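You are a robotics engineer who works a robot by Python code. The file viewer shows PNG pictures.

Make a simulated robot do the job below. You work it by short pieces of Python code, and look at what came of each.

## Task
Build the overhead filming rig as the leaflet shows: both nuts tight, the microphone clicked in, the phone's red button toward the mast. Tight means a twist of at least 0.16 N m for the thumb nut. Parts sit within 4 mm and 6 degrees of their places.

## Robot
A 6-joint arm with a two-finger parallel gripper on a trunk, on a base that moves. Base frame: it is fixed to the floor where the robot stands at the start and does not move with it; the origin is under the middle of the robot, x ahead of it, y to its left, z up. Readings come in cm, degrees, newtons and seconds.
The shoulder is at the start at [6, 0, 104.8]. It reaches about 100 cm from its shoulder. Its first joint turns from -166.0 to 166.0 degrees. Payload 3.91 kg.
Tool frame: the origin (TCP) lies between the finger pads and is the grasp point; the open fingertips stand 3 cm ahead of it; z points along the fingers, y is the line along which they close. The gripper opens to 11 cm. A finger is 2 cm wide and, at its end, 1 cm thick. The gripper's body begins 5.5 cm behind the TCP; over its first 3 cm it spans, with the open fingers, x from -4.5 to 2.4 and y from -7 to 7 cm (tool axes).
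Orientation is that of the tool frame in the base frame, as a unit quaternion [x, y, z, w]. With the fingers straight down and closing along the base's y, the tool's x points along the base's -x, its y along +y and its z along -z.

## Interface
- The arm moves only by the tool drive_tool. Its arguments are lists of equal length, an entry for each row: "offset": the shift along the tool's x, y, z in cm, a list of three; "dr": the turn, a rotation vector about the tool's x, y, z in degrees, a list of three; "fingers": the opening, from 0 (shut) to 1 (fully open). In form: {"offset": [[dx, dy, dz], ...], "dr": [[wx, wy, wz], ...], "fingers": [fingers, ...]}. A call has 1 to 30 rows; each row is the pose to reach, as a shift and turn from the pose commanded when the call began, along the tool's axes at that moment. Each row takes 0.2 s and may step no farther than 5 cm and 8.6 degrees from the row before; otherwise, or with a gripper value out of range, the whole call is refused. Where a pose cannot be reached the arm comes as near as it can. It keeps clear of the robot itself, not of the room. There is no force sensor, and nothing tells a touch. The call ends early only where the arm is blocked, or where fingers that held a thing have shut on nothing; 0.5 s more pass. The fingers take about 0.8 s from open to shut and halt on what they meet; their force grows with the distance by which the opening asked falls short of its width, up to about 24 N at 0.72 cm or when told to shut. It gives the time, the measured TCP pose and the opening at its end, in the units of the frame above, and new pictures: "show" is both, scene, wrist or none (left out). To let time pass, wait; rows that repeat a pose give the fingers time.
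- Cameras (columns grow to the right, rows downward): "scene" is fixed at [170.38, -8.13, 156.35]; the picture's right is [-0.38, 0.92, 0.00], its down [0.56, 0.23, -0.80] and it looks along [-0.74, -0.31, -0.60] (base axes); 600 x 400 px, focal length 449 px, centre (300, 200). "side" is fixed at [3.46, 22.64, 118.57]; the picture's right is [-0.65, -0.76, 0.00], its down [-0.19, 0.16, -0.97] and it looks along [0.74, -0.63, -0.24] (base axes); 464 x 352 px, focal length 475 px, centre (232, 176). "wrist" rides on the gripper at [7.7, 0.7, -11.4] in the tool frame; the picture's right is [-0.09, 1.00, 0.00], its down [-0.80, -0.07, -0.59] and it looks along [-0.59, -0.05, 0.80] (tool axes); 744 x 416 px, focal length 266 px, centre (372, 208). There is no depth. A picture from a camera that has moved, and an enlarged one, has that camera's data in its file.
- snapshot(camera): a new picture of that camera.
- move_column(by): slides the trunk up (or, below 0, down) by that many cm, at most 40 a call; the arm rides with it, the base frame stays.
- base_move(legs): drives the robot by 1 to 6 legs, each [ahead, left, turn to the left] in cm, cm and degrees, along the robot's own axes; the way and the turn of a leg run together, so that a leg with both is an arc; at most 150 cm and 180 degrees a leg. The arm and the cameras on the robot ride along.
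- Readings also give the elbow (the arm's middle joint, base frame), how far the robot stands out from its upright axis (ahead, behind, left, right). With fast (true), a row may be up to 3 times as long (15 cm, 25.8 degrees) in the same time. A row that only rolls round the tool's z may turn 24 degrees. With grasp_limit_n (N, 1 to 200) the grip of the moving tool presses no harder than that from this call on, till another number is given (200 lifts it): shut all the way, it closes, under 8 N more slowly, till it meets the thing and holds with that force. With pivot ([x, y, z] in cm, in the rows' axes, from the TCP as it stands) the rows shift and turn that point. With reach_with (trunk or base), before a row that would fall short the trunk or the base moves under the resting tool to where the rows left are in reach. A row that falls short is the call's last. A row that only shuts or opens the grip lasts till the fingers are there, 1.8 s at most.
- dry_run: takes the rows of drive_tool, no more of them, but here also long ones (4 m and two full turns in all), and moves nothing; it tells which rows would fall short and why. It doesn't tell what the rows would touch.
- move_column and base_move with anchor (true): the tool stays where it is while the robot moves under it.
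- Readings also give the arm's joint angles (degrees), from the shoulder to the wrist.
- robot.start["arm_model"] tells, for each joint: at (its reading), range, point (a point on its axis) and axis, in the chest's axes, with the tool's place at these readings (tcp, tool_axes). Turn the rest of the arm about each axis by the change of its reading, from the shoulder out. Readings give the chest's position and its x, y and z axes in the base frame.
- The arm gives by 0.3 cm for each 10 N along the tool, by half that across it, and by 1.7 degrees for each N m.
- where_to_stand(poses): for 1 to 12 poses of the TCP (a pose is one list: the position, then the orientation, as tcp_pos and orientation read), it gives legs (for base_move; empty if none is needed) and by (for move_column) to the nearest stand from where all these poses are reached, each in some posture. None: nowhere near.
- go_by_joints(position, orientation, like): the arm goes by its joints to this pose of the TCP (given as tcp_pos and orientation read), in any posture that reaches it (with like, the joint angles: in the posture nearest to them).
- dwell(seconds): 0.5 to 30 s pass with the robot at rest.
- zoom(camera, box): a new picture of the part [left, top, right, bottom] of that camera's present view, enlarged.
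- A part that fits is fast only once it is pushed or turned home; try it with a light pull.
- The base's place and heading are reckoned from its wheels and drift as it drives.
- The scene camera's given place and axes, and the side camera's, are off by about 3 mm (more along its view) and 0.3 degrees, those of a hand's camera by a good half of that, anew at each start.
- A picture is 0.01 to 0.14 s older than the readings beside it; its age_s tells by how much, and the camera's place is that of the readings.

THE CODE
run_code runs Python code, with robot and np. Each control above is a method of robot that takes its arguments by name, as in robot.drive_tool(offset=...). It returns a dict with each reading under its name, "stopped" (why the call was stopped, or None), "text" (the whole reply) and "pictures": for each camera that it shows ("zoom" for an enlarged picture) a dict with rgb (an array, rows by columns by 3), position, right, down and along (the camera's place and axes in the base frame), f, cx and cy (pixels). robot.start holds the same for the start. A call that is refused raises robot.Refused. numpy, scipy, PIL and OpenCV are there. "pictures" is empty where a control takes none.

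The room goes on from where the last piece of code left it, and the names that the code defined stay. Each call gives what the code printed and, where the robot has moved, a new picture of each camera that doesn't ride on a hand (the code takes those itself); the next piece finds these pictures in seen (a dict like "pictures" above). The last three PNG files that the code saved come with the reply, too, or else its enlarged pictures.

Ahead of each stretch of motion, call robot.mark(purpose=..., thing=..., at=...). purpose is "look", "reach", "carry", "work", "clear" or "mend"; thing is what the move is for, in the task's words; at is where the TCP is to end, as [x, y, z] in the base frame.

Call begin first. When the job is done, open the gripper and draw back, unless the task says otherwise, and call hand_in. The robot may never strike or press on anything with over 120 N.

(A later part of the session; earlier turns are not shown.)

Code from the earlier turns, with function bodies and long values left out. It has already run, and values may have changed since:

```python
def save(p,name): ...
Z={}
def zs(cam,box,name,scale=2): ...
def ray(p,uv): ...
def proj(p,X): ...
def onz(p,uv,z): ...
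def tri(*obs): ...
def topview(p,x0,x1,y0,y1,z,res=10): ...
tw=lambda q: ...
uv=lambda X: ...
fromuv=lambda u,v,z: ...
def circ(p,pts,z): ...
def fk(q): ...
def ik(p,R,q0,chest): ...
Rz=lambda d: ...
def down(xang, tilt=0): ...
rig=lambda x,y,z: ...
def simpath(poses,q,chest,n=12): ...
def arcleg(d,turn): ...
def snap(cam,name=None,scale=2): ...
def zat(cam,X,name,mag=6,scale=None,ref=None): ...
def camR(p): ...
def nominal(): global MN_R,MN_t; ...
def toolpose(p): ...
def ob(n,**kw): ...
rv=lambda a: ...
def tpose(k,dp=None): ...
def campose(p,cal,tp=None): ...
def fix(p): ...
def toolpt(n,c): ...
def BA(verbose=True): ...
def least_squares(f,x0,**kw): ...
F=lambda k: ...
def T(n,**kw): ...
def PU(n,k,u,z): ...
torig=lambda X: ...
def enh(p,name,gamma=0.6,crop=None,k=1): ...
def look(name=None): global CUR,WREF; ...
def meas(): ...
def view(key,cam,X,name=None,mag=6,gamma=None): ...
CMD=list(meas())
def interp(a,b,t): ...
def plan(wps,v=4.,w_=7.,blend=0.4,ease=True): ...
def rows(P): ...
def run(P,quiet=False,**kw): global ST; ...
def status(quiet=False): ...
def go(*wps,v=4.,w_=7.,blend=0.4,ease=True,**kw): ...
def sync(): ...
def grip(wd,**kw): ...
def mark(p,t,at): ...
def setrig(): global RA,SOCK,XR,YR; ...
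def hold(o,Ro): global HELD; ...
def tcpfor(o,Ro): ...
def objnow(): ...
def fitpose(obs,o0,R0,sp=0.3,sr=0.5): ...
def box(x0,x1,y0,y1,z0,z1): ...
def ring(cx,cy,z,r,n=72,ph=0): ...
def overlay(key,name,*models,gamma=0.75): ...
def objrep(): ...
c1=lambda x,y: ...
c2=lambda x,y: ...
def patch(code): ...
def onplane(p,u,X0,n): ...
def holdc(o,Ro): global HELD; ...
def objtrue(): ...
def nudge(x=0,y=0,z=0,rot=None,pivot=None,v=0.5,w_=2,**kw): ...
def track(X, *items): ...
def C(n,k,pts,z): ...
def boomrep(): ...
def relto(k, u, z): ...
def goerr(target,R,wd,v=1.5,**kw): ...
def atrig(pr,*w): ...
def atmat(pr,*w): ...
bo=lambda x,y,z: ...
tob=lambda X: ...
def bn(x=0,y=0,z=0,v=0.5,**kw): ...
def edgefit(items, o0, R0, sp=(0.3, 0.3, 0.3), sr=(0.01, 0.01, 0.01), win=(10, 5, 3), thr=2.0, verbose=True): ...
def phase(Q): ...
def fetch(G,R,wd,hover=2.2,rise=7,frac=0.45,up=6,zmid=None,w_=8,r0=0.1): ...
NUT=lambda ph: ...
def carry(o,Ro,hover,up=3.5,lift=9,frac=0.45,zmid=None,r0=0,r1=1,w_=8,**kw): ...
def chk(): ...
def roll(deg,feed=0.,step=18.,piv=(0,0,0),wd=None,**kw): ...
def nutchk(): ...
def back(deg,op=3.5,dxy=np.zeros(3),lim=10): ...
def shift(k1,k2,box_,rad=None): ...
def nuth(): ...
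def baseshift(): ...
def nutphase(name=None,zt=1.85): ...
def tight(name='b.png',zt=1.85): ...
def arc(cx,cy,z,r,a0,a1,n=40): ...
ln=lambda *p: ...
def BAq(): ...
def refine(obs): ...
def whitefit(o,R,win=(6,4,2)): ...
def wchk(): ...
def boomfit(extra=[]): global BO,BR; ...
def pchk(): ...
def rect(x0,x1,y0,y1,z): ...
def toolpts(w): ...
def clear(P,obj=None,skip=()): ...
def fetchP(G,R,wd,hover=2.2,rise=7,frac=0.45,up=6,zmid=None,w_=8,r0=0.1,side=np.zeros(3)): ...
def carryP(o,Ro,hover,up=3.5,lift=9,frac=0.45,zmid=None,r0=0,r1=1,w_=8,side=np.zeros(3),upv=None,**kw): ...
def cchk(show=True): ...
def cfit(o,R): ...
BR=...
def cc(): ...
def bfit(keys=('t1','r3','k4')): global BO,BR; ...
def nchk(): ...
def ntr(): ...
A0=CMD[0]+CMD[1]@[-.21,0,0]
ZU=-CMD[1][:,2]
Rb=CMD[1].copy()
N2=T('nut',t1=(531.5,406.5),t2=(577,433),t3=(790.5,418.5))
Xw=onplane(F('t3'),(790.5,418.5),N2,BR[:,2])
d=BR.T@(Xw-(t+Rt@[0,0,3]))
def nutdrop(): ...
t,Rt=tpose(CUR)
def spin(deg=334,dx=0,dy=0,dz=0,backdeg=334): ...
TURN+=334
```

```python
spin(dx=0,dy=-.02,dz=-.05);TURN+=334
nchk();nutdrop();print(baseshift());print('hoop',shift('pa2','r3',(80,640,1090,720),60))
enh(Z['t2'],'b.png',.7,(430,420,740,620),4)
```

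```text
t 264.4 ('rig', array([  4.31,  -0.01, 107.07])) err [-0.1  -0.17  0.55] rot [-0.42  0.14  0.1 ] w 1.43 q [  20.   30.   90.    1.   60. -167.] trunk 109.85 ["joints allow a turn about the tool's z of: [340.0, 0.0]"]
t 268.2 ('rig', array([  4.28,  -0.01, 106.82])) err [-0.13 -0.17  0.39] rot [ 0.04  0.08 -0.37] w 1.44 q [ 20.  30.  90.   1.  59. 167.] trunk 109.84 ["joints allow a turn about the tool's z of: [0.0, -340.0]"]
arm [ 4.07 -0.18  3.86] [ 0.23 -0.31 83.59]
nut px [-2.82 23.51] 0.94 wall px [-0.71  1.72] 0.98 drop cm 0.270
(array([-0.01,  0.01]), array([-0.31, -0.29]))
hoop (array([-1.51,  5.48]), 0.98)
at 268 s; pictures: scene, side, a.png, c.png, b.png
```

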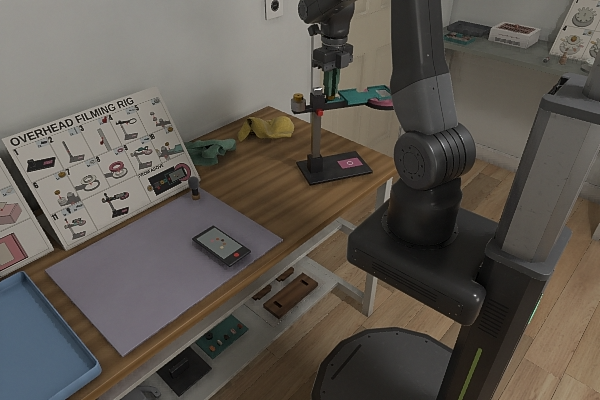

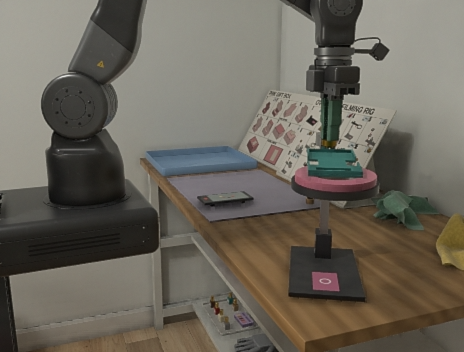

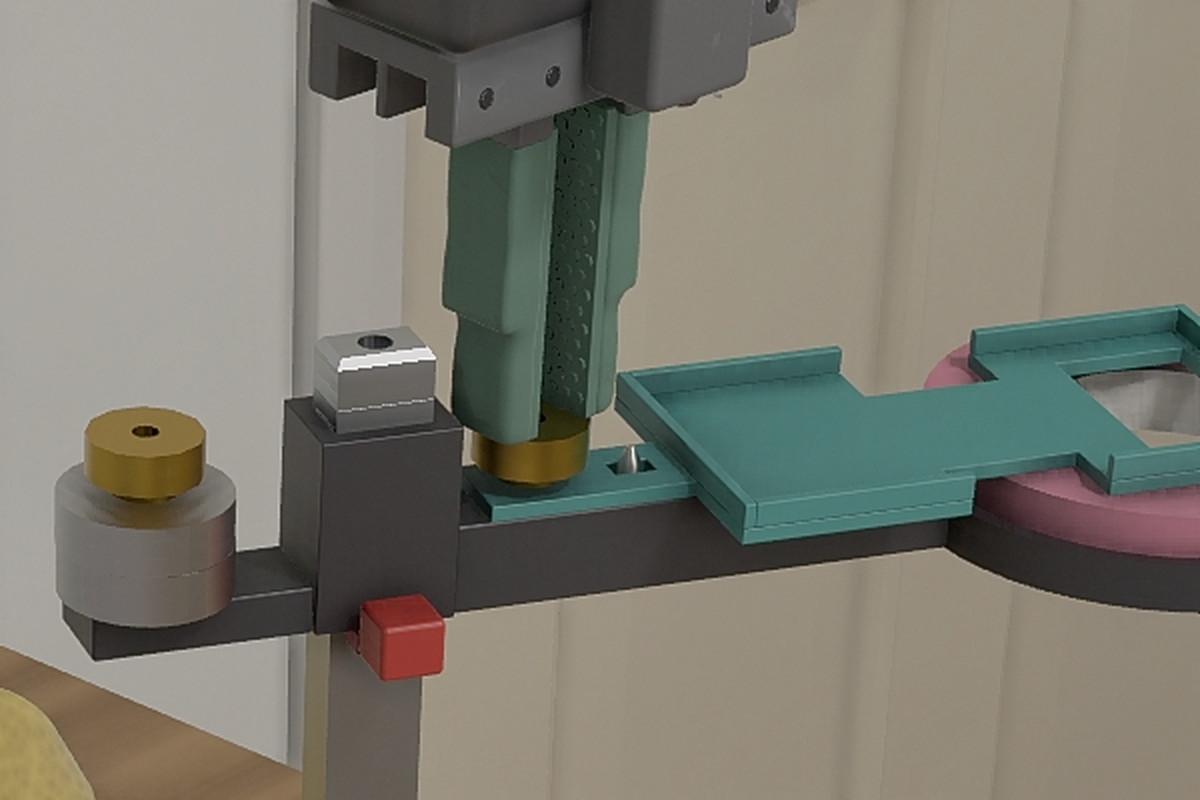

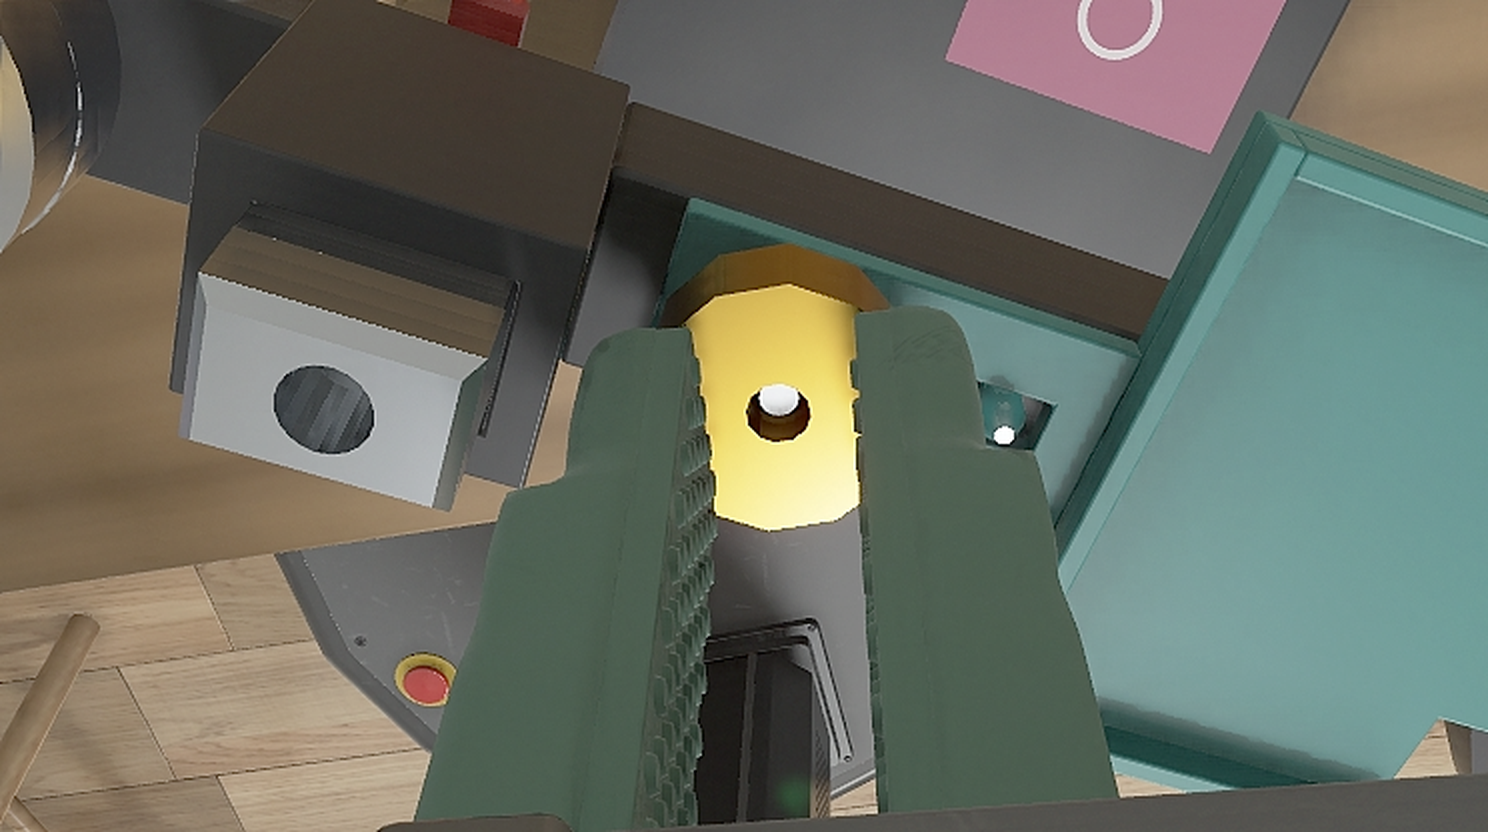

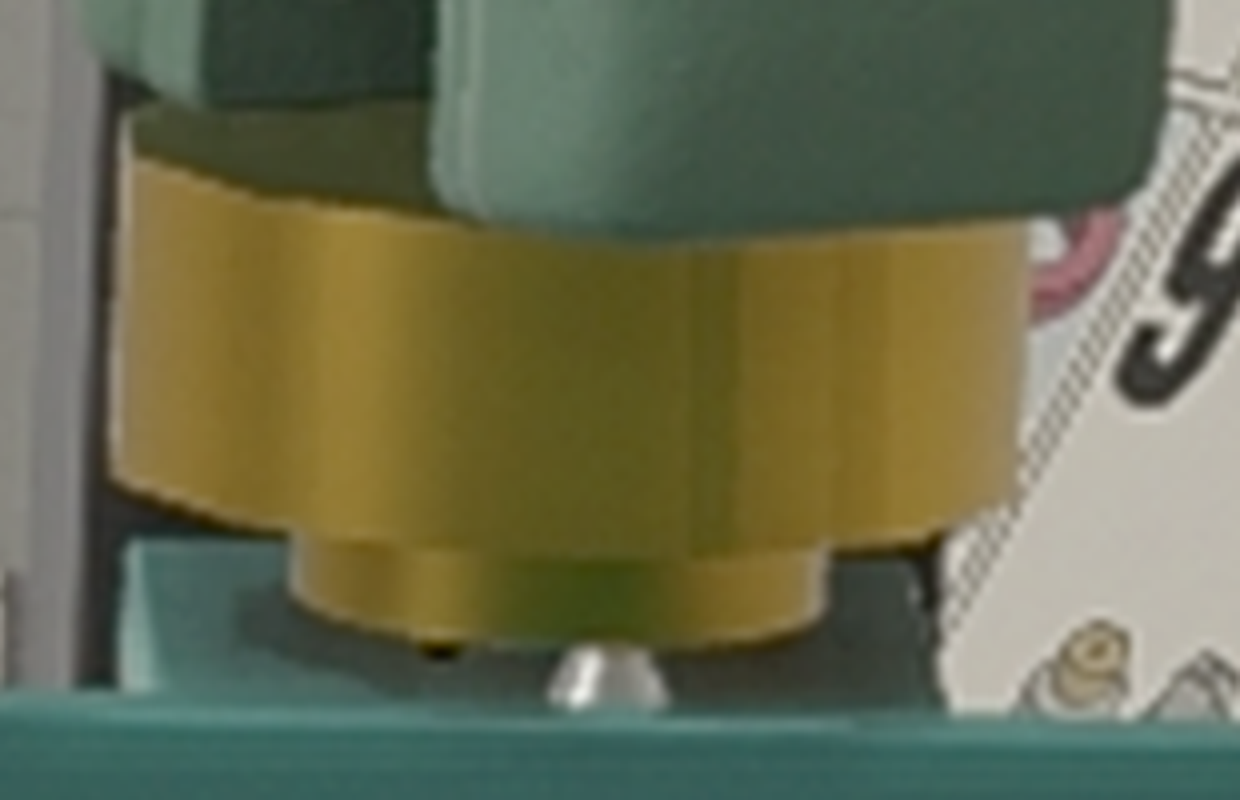

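```python
spin(dx=0,dy=0,dz=-.02);TURN+=334
nchk();nutdrop();print(baseshift());print('hoop',shift('pa2','r3',(80,640,1090,720),60))
enh(Z['t2'],'b.png',.7,(430,420,740,620),4)
```

```text
t 272.2 ('rig', array([  4.28,  -0.12, 106.77])) err [-0.13 -0.28  0.33] rot [-0.31  0.    0.02] w 1.43 q [  20.   30.   90.    1.   60. -167.] trunk 109.85 ["joints allow a turn about the tool's z of: [340.0, 0.0]"]
t 276.0 ('rig', array([  4.37,  -0.09, 106.82])) err [-0.04 -0.26  0.46] rot [-0.19  0.06 -0.55] w 1.42 q [ 20.  30.  90.   1.  60. 168.] trunk 109.84 ["joints allow a turn about the tool's z of: [0.0, -340.0]"]
arm [ 4.16 -0.28  3.86] [ 0.03 -0.16 83.4 ]
nut px [14.78 28.32] 0.92 wall px [16.94  1.43] 0.92 drop cm 0.331
(array([-0.  ,  0.01]), array([-0.3 , -0.29]))
hoop (array([2.02, 1.87]), 0.99)
at 276 s; pictures: scene, side, a.png, c.png, b.png
```

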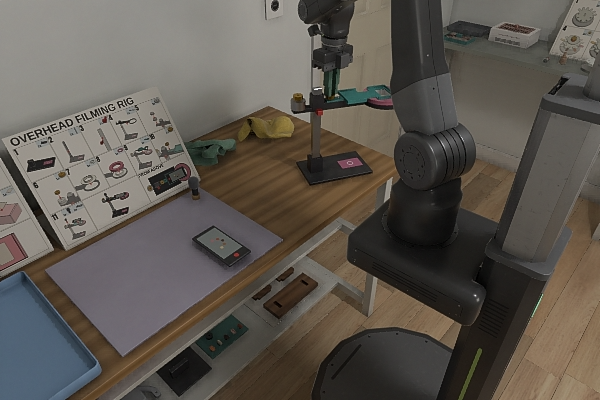

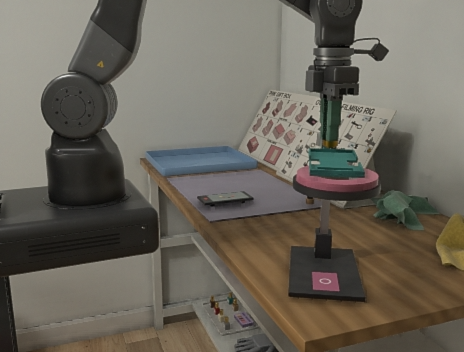

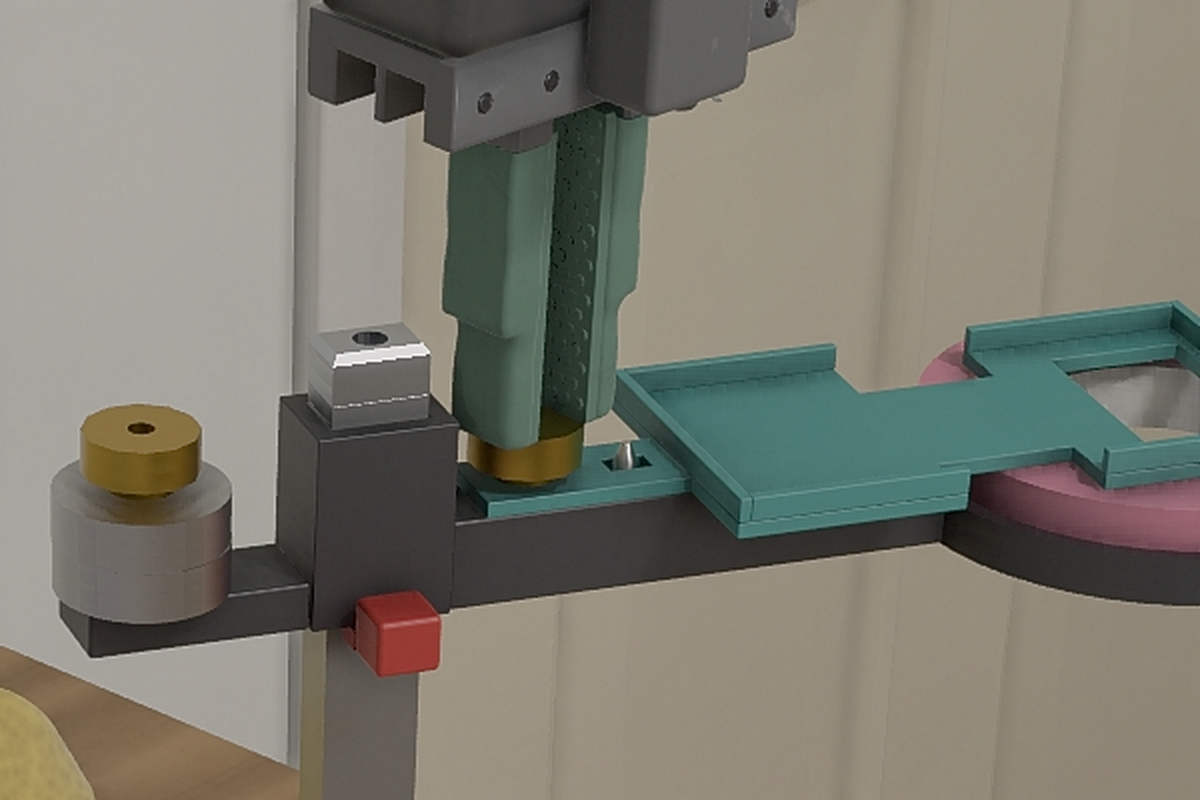

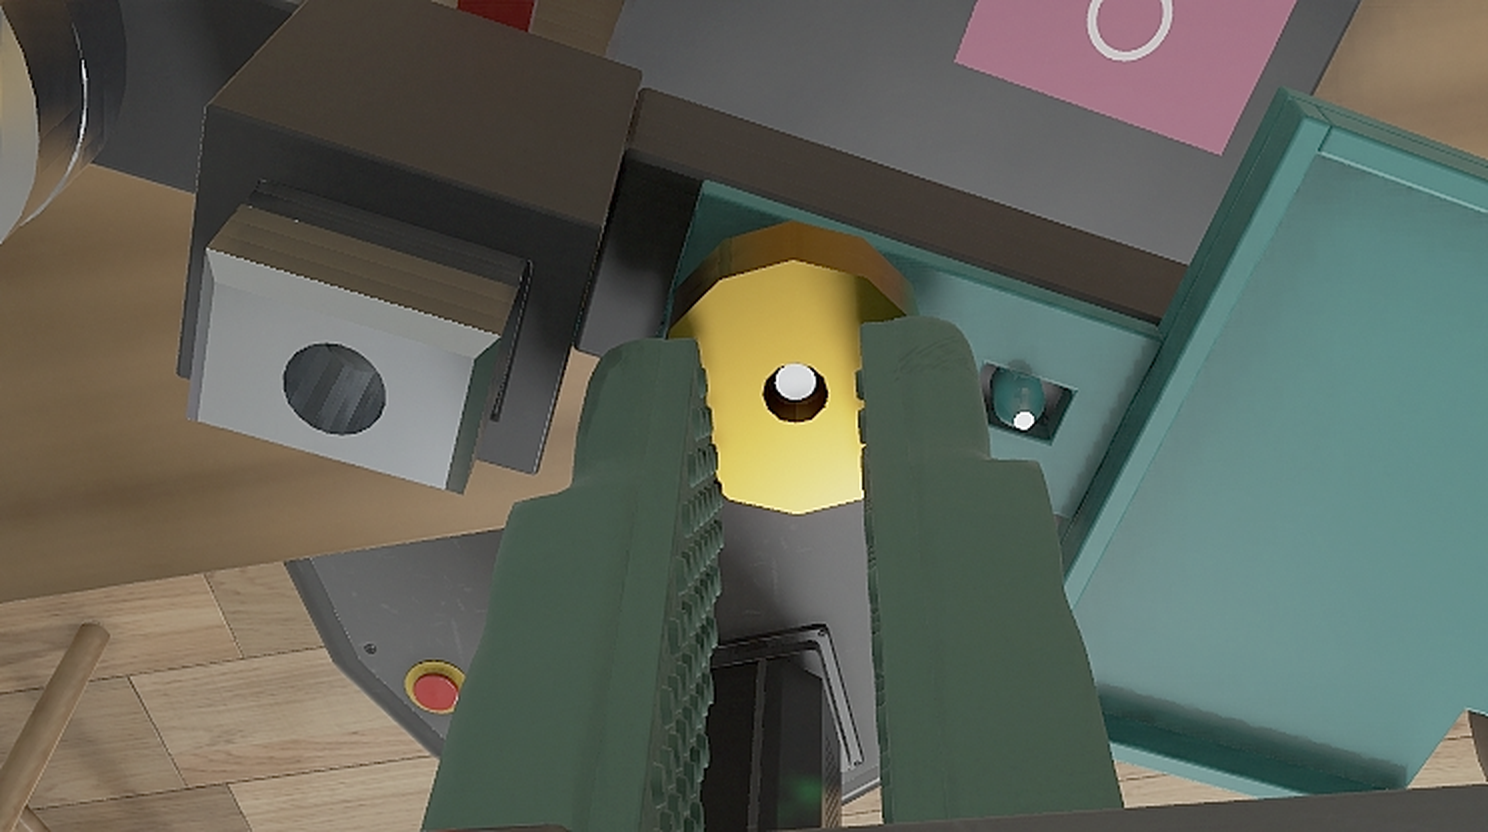

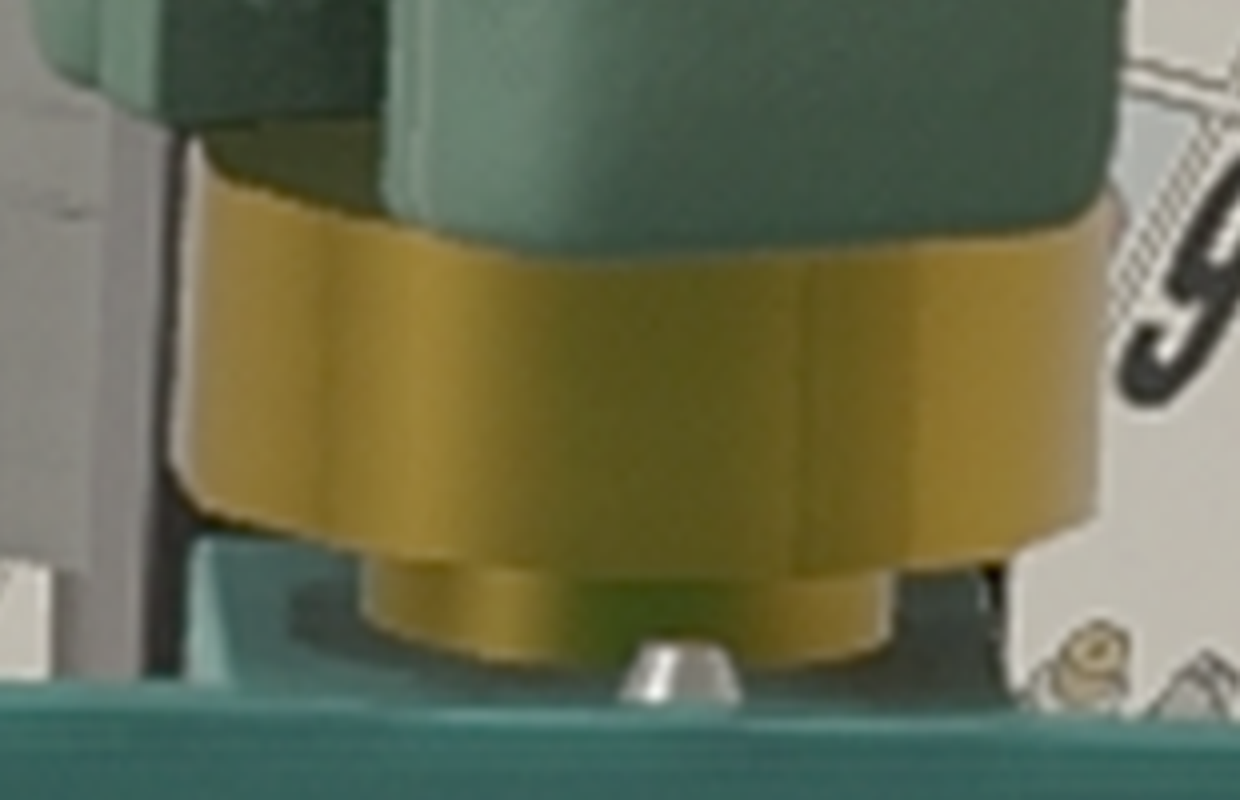

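```python
spin(dx=0,dy=0,dz=-.02);TURN+=334
nchk();nutdrop();print(baseshift());print('hoop',shift('pa2','r3',(80,640,1090,720),60))
enh(Z['t2'],'b.png',.7,(430,420,740,620),4)
```

```text
t 280.0 ('rig', array([  4.37,   0.05, 106.76])) err [-0.04 -0.11  0.39] rot [-0.31  0.19  0.08] w 1.43 q [  20.   30.   90.    1.   60. -167.] trunk 109.85 ["joints allow a turn about the tool's z of: [340.0, 0.0]"]
t 283.8 ('rig', array([  4.23,  -0.11, 106.82])) err [-0.18 -0.27  0.54] rot [-0.28  0.18 -0.39] w 1.48 q [ 20.  30.  90.   1.  60. 167.] trunk 109.83 ["joints allow a turn about the tool's z of: [0.0, -340.0]"]
arm [ 4.02 -0.3   3.87] [ 0.04  0.01 83.56]
nut px [ 2.14 32.64] 0.91 wall px [1.94 0.42] 0.99 drop cm 0.392
(array([-0.01,  0.01]), array([-0.3 , -0.29]))
hoop (array([0.24, 1.57]), 0.99)
at 284 s; pictures: scene, side, a.png, c.png, b.png
```

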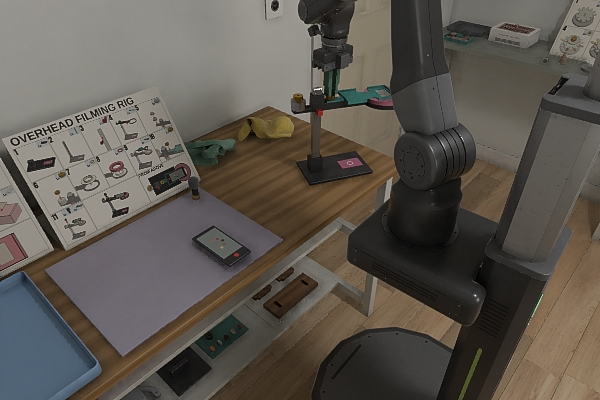

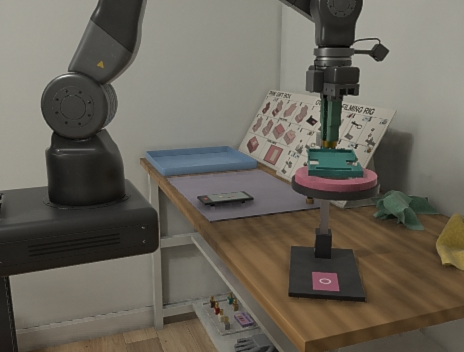

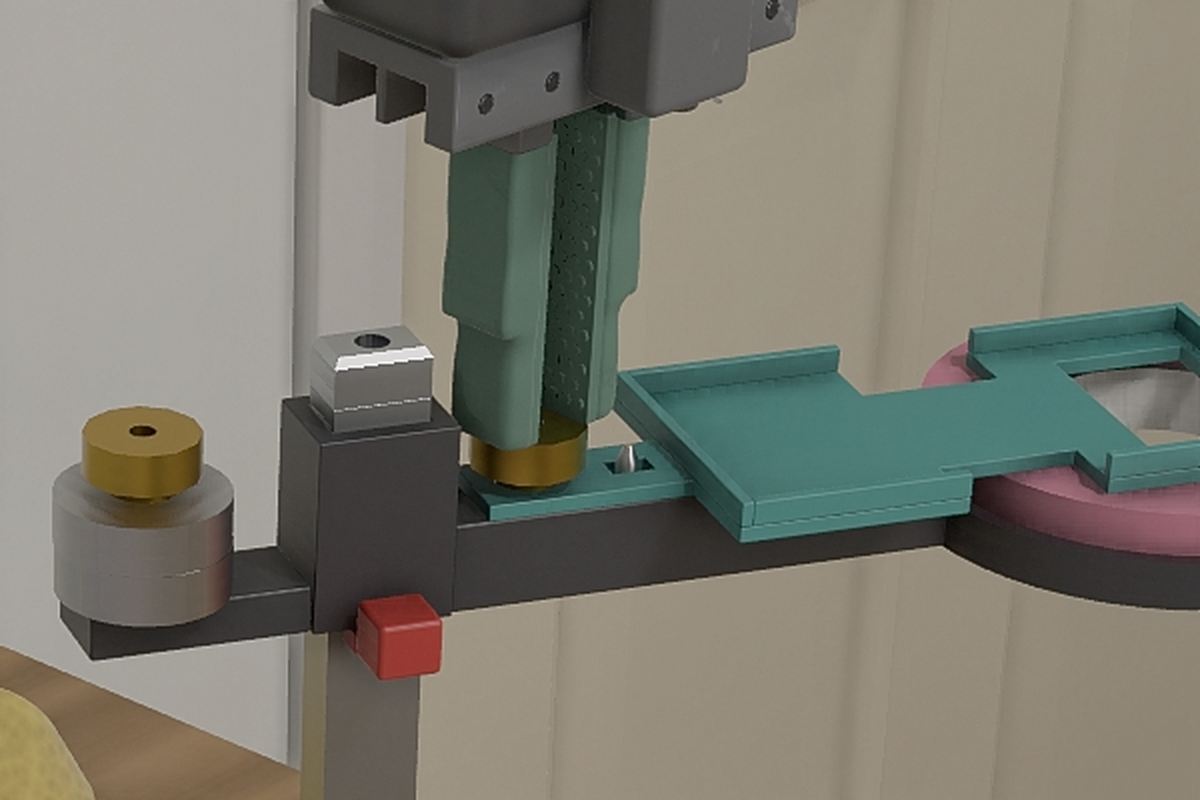

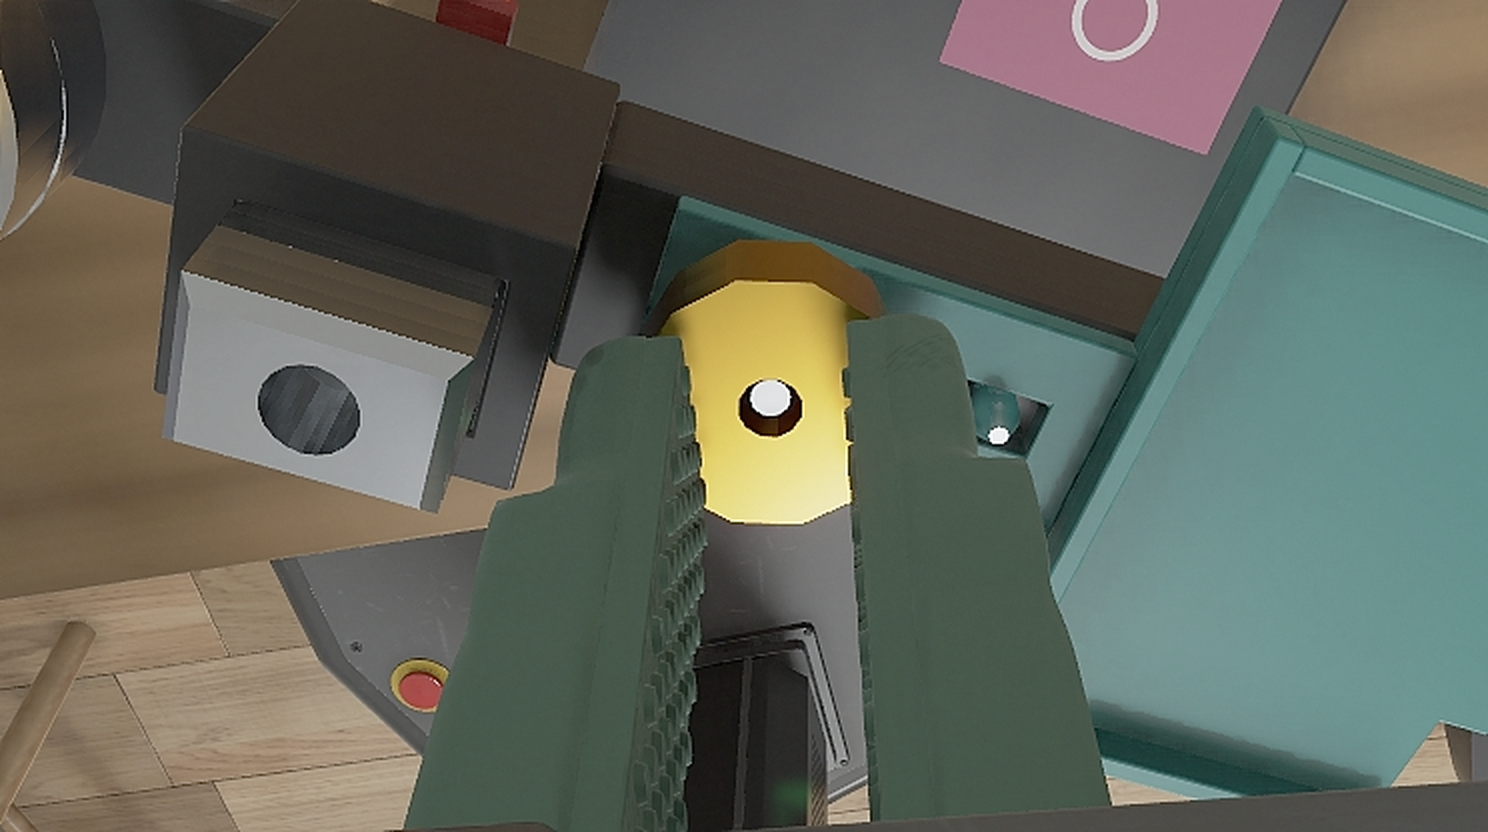

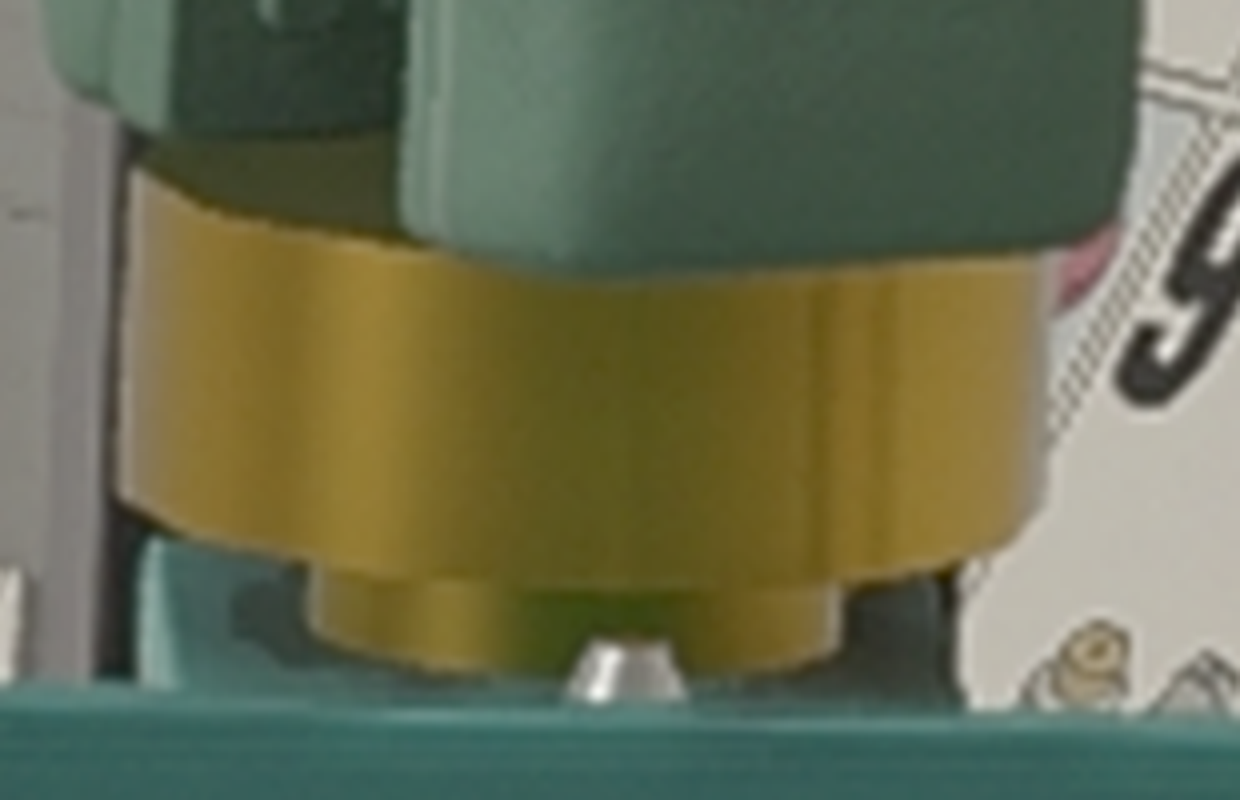

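```python
bfit(('t1','r3'))
t,Rt=tpose(CUR);Xp=t+Rt@[0,0,3]
c=onplane(F('t3'),(770.5,407.5),Xp,BR[:,2]);print('nut in tool',Rt.T@(c-t),'boom axes',BR.T@(c-Xp))
for u in[(738,281),(811,282),(733,523),(804,524)]:
    d=Rt.T@(onplane(F('t3'),u,Xp,BR[:,2])-c);print(np.degrees(np.arctan2(d[1],d[0])),np.hypot(*d[:2]))
x=BR.T@Rt[:,0];print('tool x angle in boom',np.degrees(np.arctan2(x[1],x[0])))
print('cmd tips',tob(CMD[0]+CMD[1]@[0,0,3]),'A0',tob(A0+Rb@[0,0,3]))
view('t2b','side',rig(12,0,103));Z['pre2']=Z['t2b'];Z['pre1']=Z['t1'];Z['pre3']=Z['r3'];Z['prek']=Z['t2']
```

```text
edgefit n [118, 115] inl 0.97 shift [-0.025, 0.024, 0.006, 0.122, -0.037, -0.165]
boom [ 0.12  0.04 99.78] [ 0.23  1.15 -0.19] stud1 [ -5.38   0.04 104.69] stud2 [  4.2    0.01 103.57] hoop [ 21.14  -0.04 100.55]
nut in tool [ 0.11 -0.01  3.  ] boom axes [-0.06  0.09  0.  ]
-7.433394575359416 1.3877828270496368
21.5738089159858 1.4013186796147798
-158.33360701896046 1.4267571275397428
171.0813987361013 1.4229582177041777
tool x angle in boom 113.72372400106555
cmd tips [4.16 0.18 3.59] A0 [4.27 0.22 2.9 ]
at 284 s; pictures: 761_zoom.png
```

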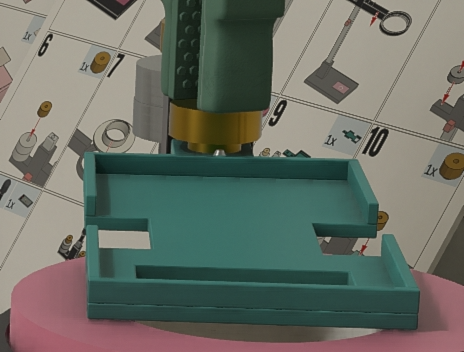

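```python
p0=CMD[0].copy();R0=CMD[1].copy();up=p0+ZU*.6+BR@[0.0,0.03,0]
P=[(p0+ZU*.4,R0,1.4),(up,R0,1.4)]+[(up,R0@Rz(-a),w) for a,w in((10,1.4),(30,1.4),(52,1.4),(72,3.3),(83.2,3.3))]
run(P)
nchk();t,Rt=tpose(CUR);tp=tob(t+Rt@[0,0,3]);print('tips',tp);print(nutphase(None,3+tp[2]-4.03))
```

```text
t 285.7 ('rig', array([  4.16,  -0.13, 107.15])) err [-0.25 -0.32  0.27] rot [-0.39 -0.21  0.1 ] w 3.34 q [20. 29. 90.  1. 60. 84.] trunk 109.84 ["joints allow a turn about the tool's z of: [80.0, -250.0]"]
arm [ 4.11 -0.08  4.19] [ -0.44   0.43 167.25]
tips [ 3.91 -0.14  4.46]
(np.float64(0.1), 0.014, array([-0.08,  0.05,  3.43]))
at 286 s; pictures: scene, side, a.png, b.png, c.png
```

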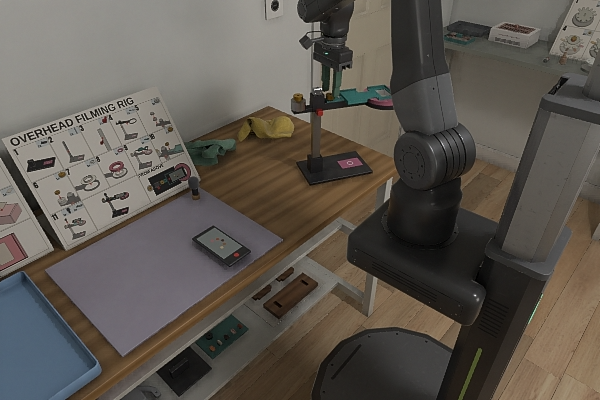

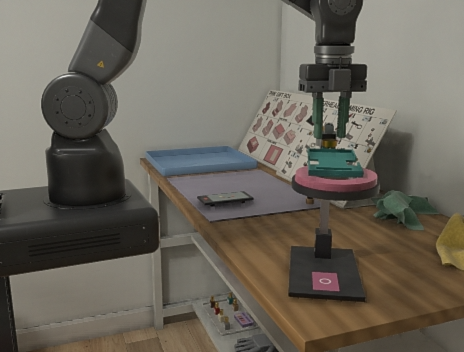

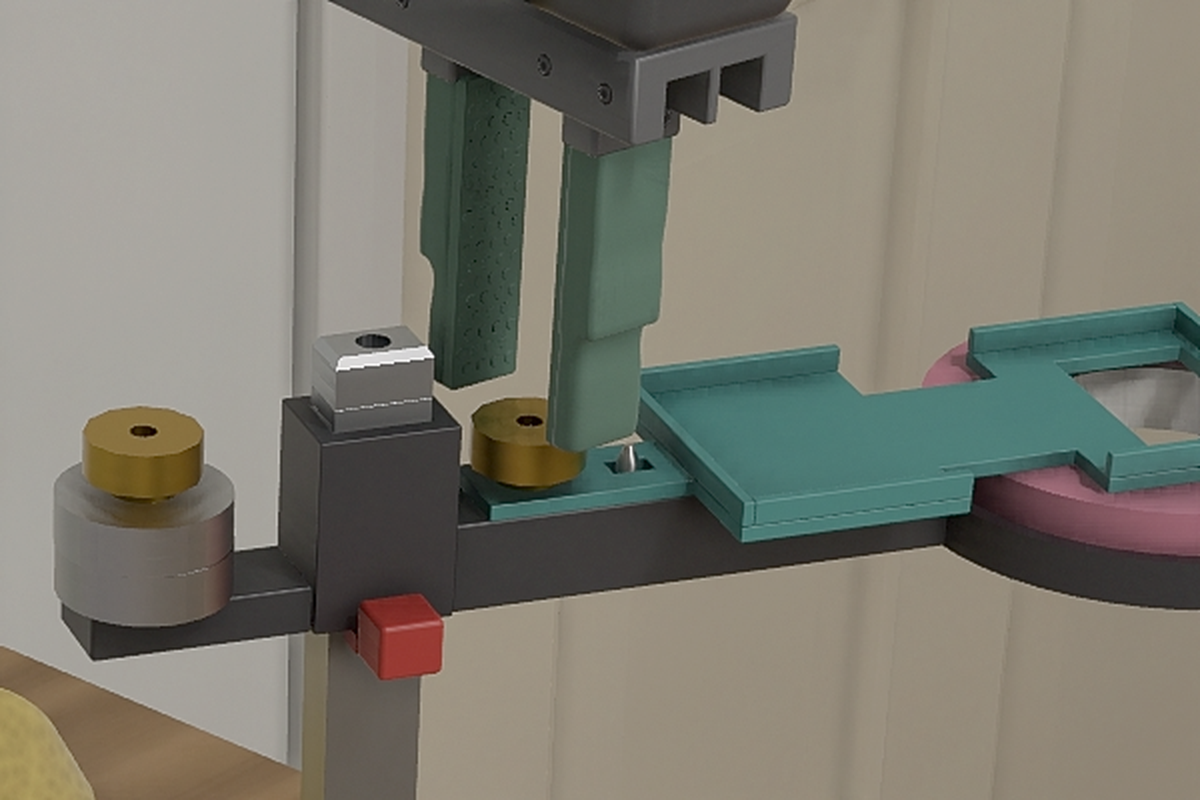

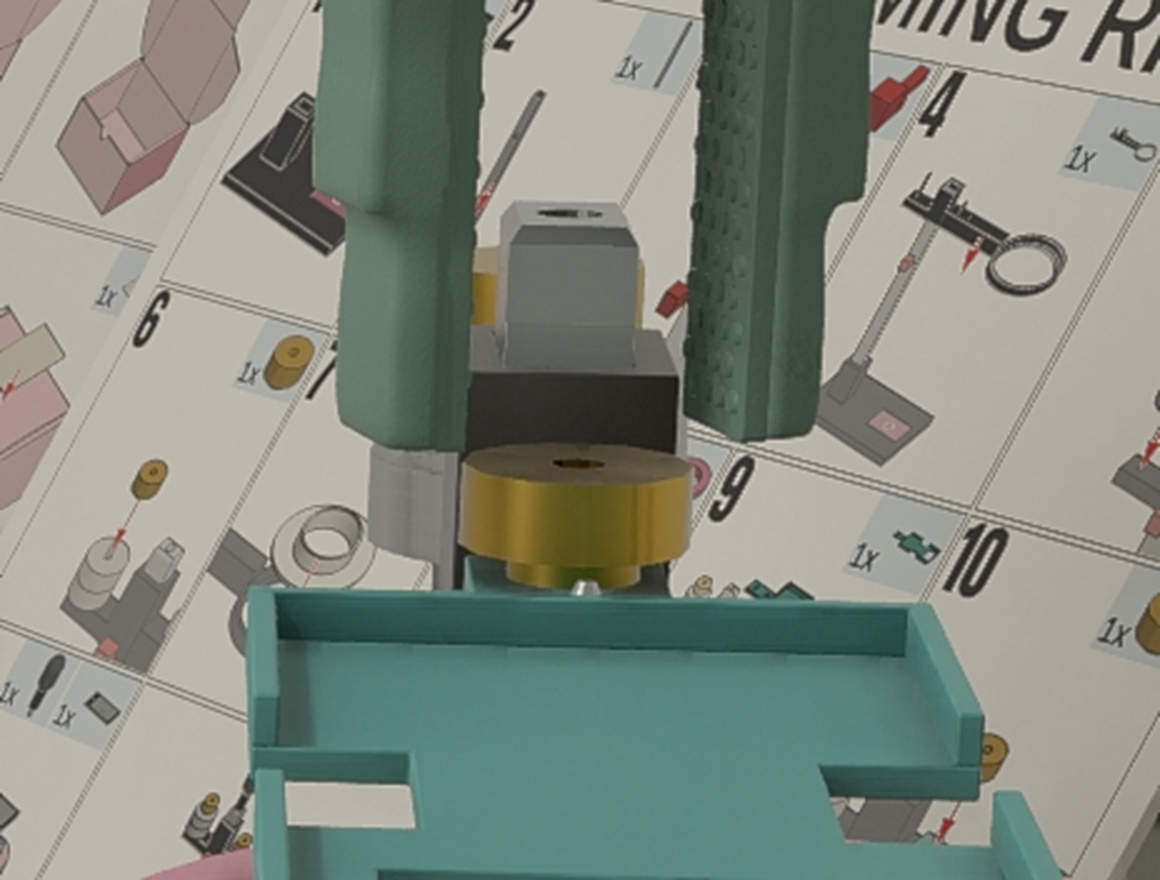

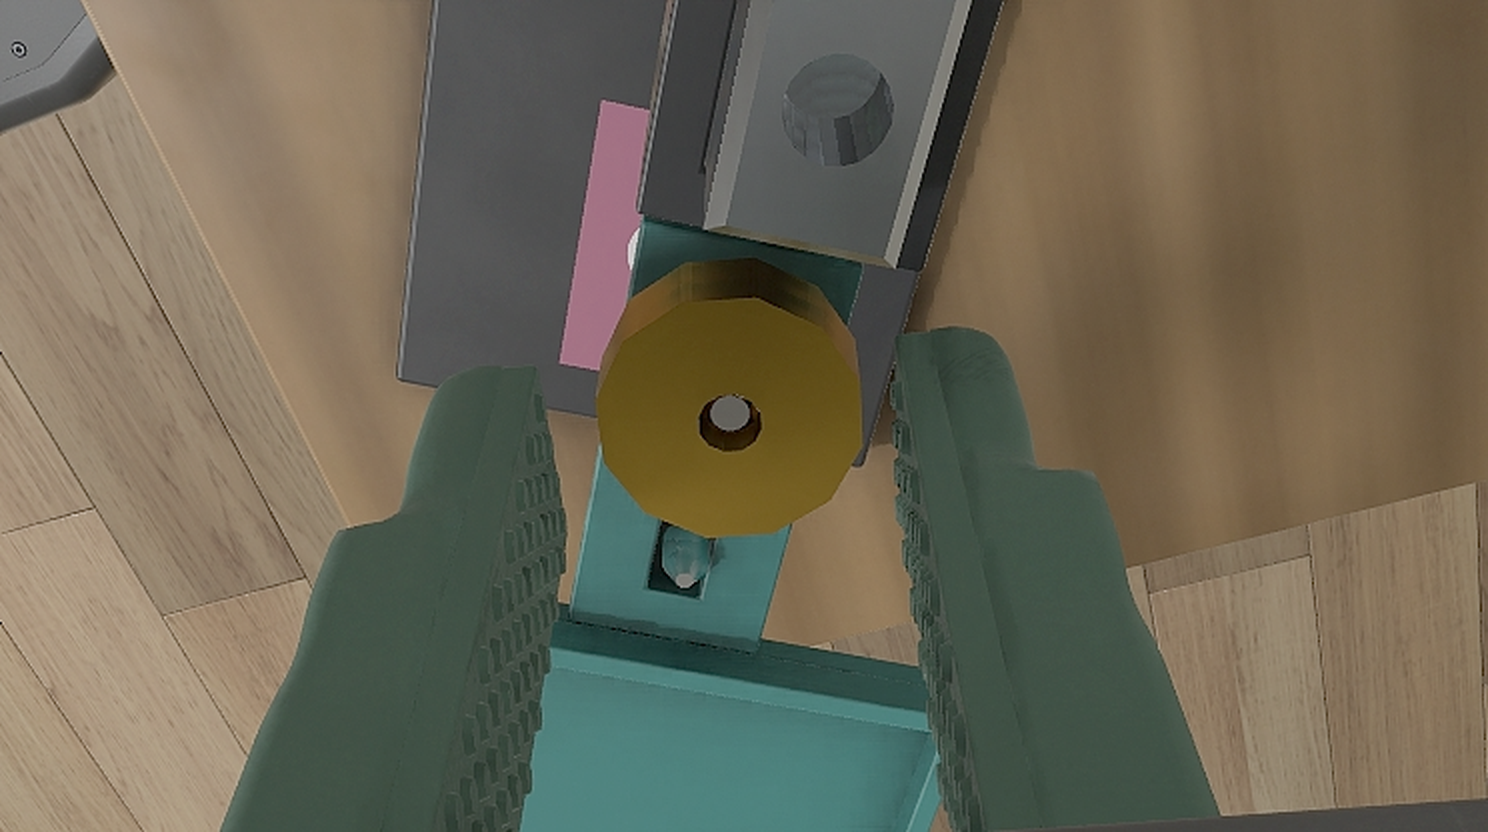

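```python
Z['g3']=Z['r3'];Z['g2']=Z['t2']
bn(0.04,0.04,-1.45,v=.7)
grip(0,grasp_limit_n=18)
def tchk():
    nchk();t,Rt=tpose(CUR);tp=tob(t+Rt@[0,0,3]);view('nw','wrist',t+Rt@[0,0,2],None,mag=4)
    print('tips',tp,'phase',nutphase(None,3+tp[2]-4.03),'hoop px',shift('g3','r3',(80,640,1090,720),80)[0],'base',*baseshift());nutdrop()
tchk()
roll(15,feed=.004,step=7);GT=15
tchk()
```

```text
t 286.7 ('rig', array([  4.2 ,  -0.15, 105.69])) err [-0.22 -0.38  0.26] rot [-0.48 -0.1  -0.15] w 3.34 q [20. 31. 91.  1. 58. 84.] trunk 109.84 ["joints allow a turn about the tool's z of: [80.0, -250.0]"]
t 287.7 ('rig', array([  4.23,  -0.12, 105.68])) err [-0.19 -0.35  0.25] rot [-0.53 -0.15  0.01] w 2.68 q [20. 31. 91.  1. 58. 84.] trunk 109.84 ["joints allow a turn about the tool's z of: [80.0, -250.0]"]
arm [ 4.21 -0.08  2.72] [ -0.37   0.64 167.16]
tips [ 4.01 -0.14  2.99] phase (np.float64(0.1), 0.013, array([ 0.04, -0.  ,  1.96])) hoop px [-0.49  0.15] base [-0.01  0.01] [-0.3  -0.27]
nut px [-1.04 43.19] 0.41 wall px [0.22 0.16] 0.99 drop cm 0.522
t 288.8 ('rig', array([  4.2 ,  -0.11, 105.68])) err [-0.23 -0.34  0.26] rot [-0.48 -0.15  0.58] w 2.68 q [20. 31. 91.  1. 58. 98.] trunk 109.83 ["joints allow a turn about the tool's z of: [70.0, -270.0]"]
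arm [ 4.18 -0.12  2.72] [ -0.36   0.47 152.73]
tips [ 3.97 -0.13  2.99] phase (np.float64(2.8), 0.015, array([0.07, 0.  , 1.96])) hoop px [ -1.31 -15.49] base [-0.    0.01] [-0.32 -0.3 ]
nut px [ 7.61 41.38] 0.37 wall px [-3.09 -4.53] 0.92 drop cm 0.540
at 289 s; pictures: scene, side, a.png, b.png, c.png
```

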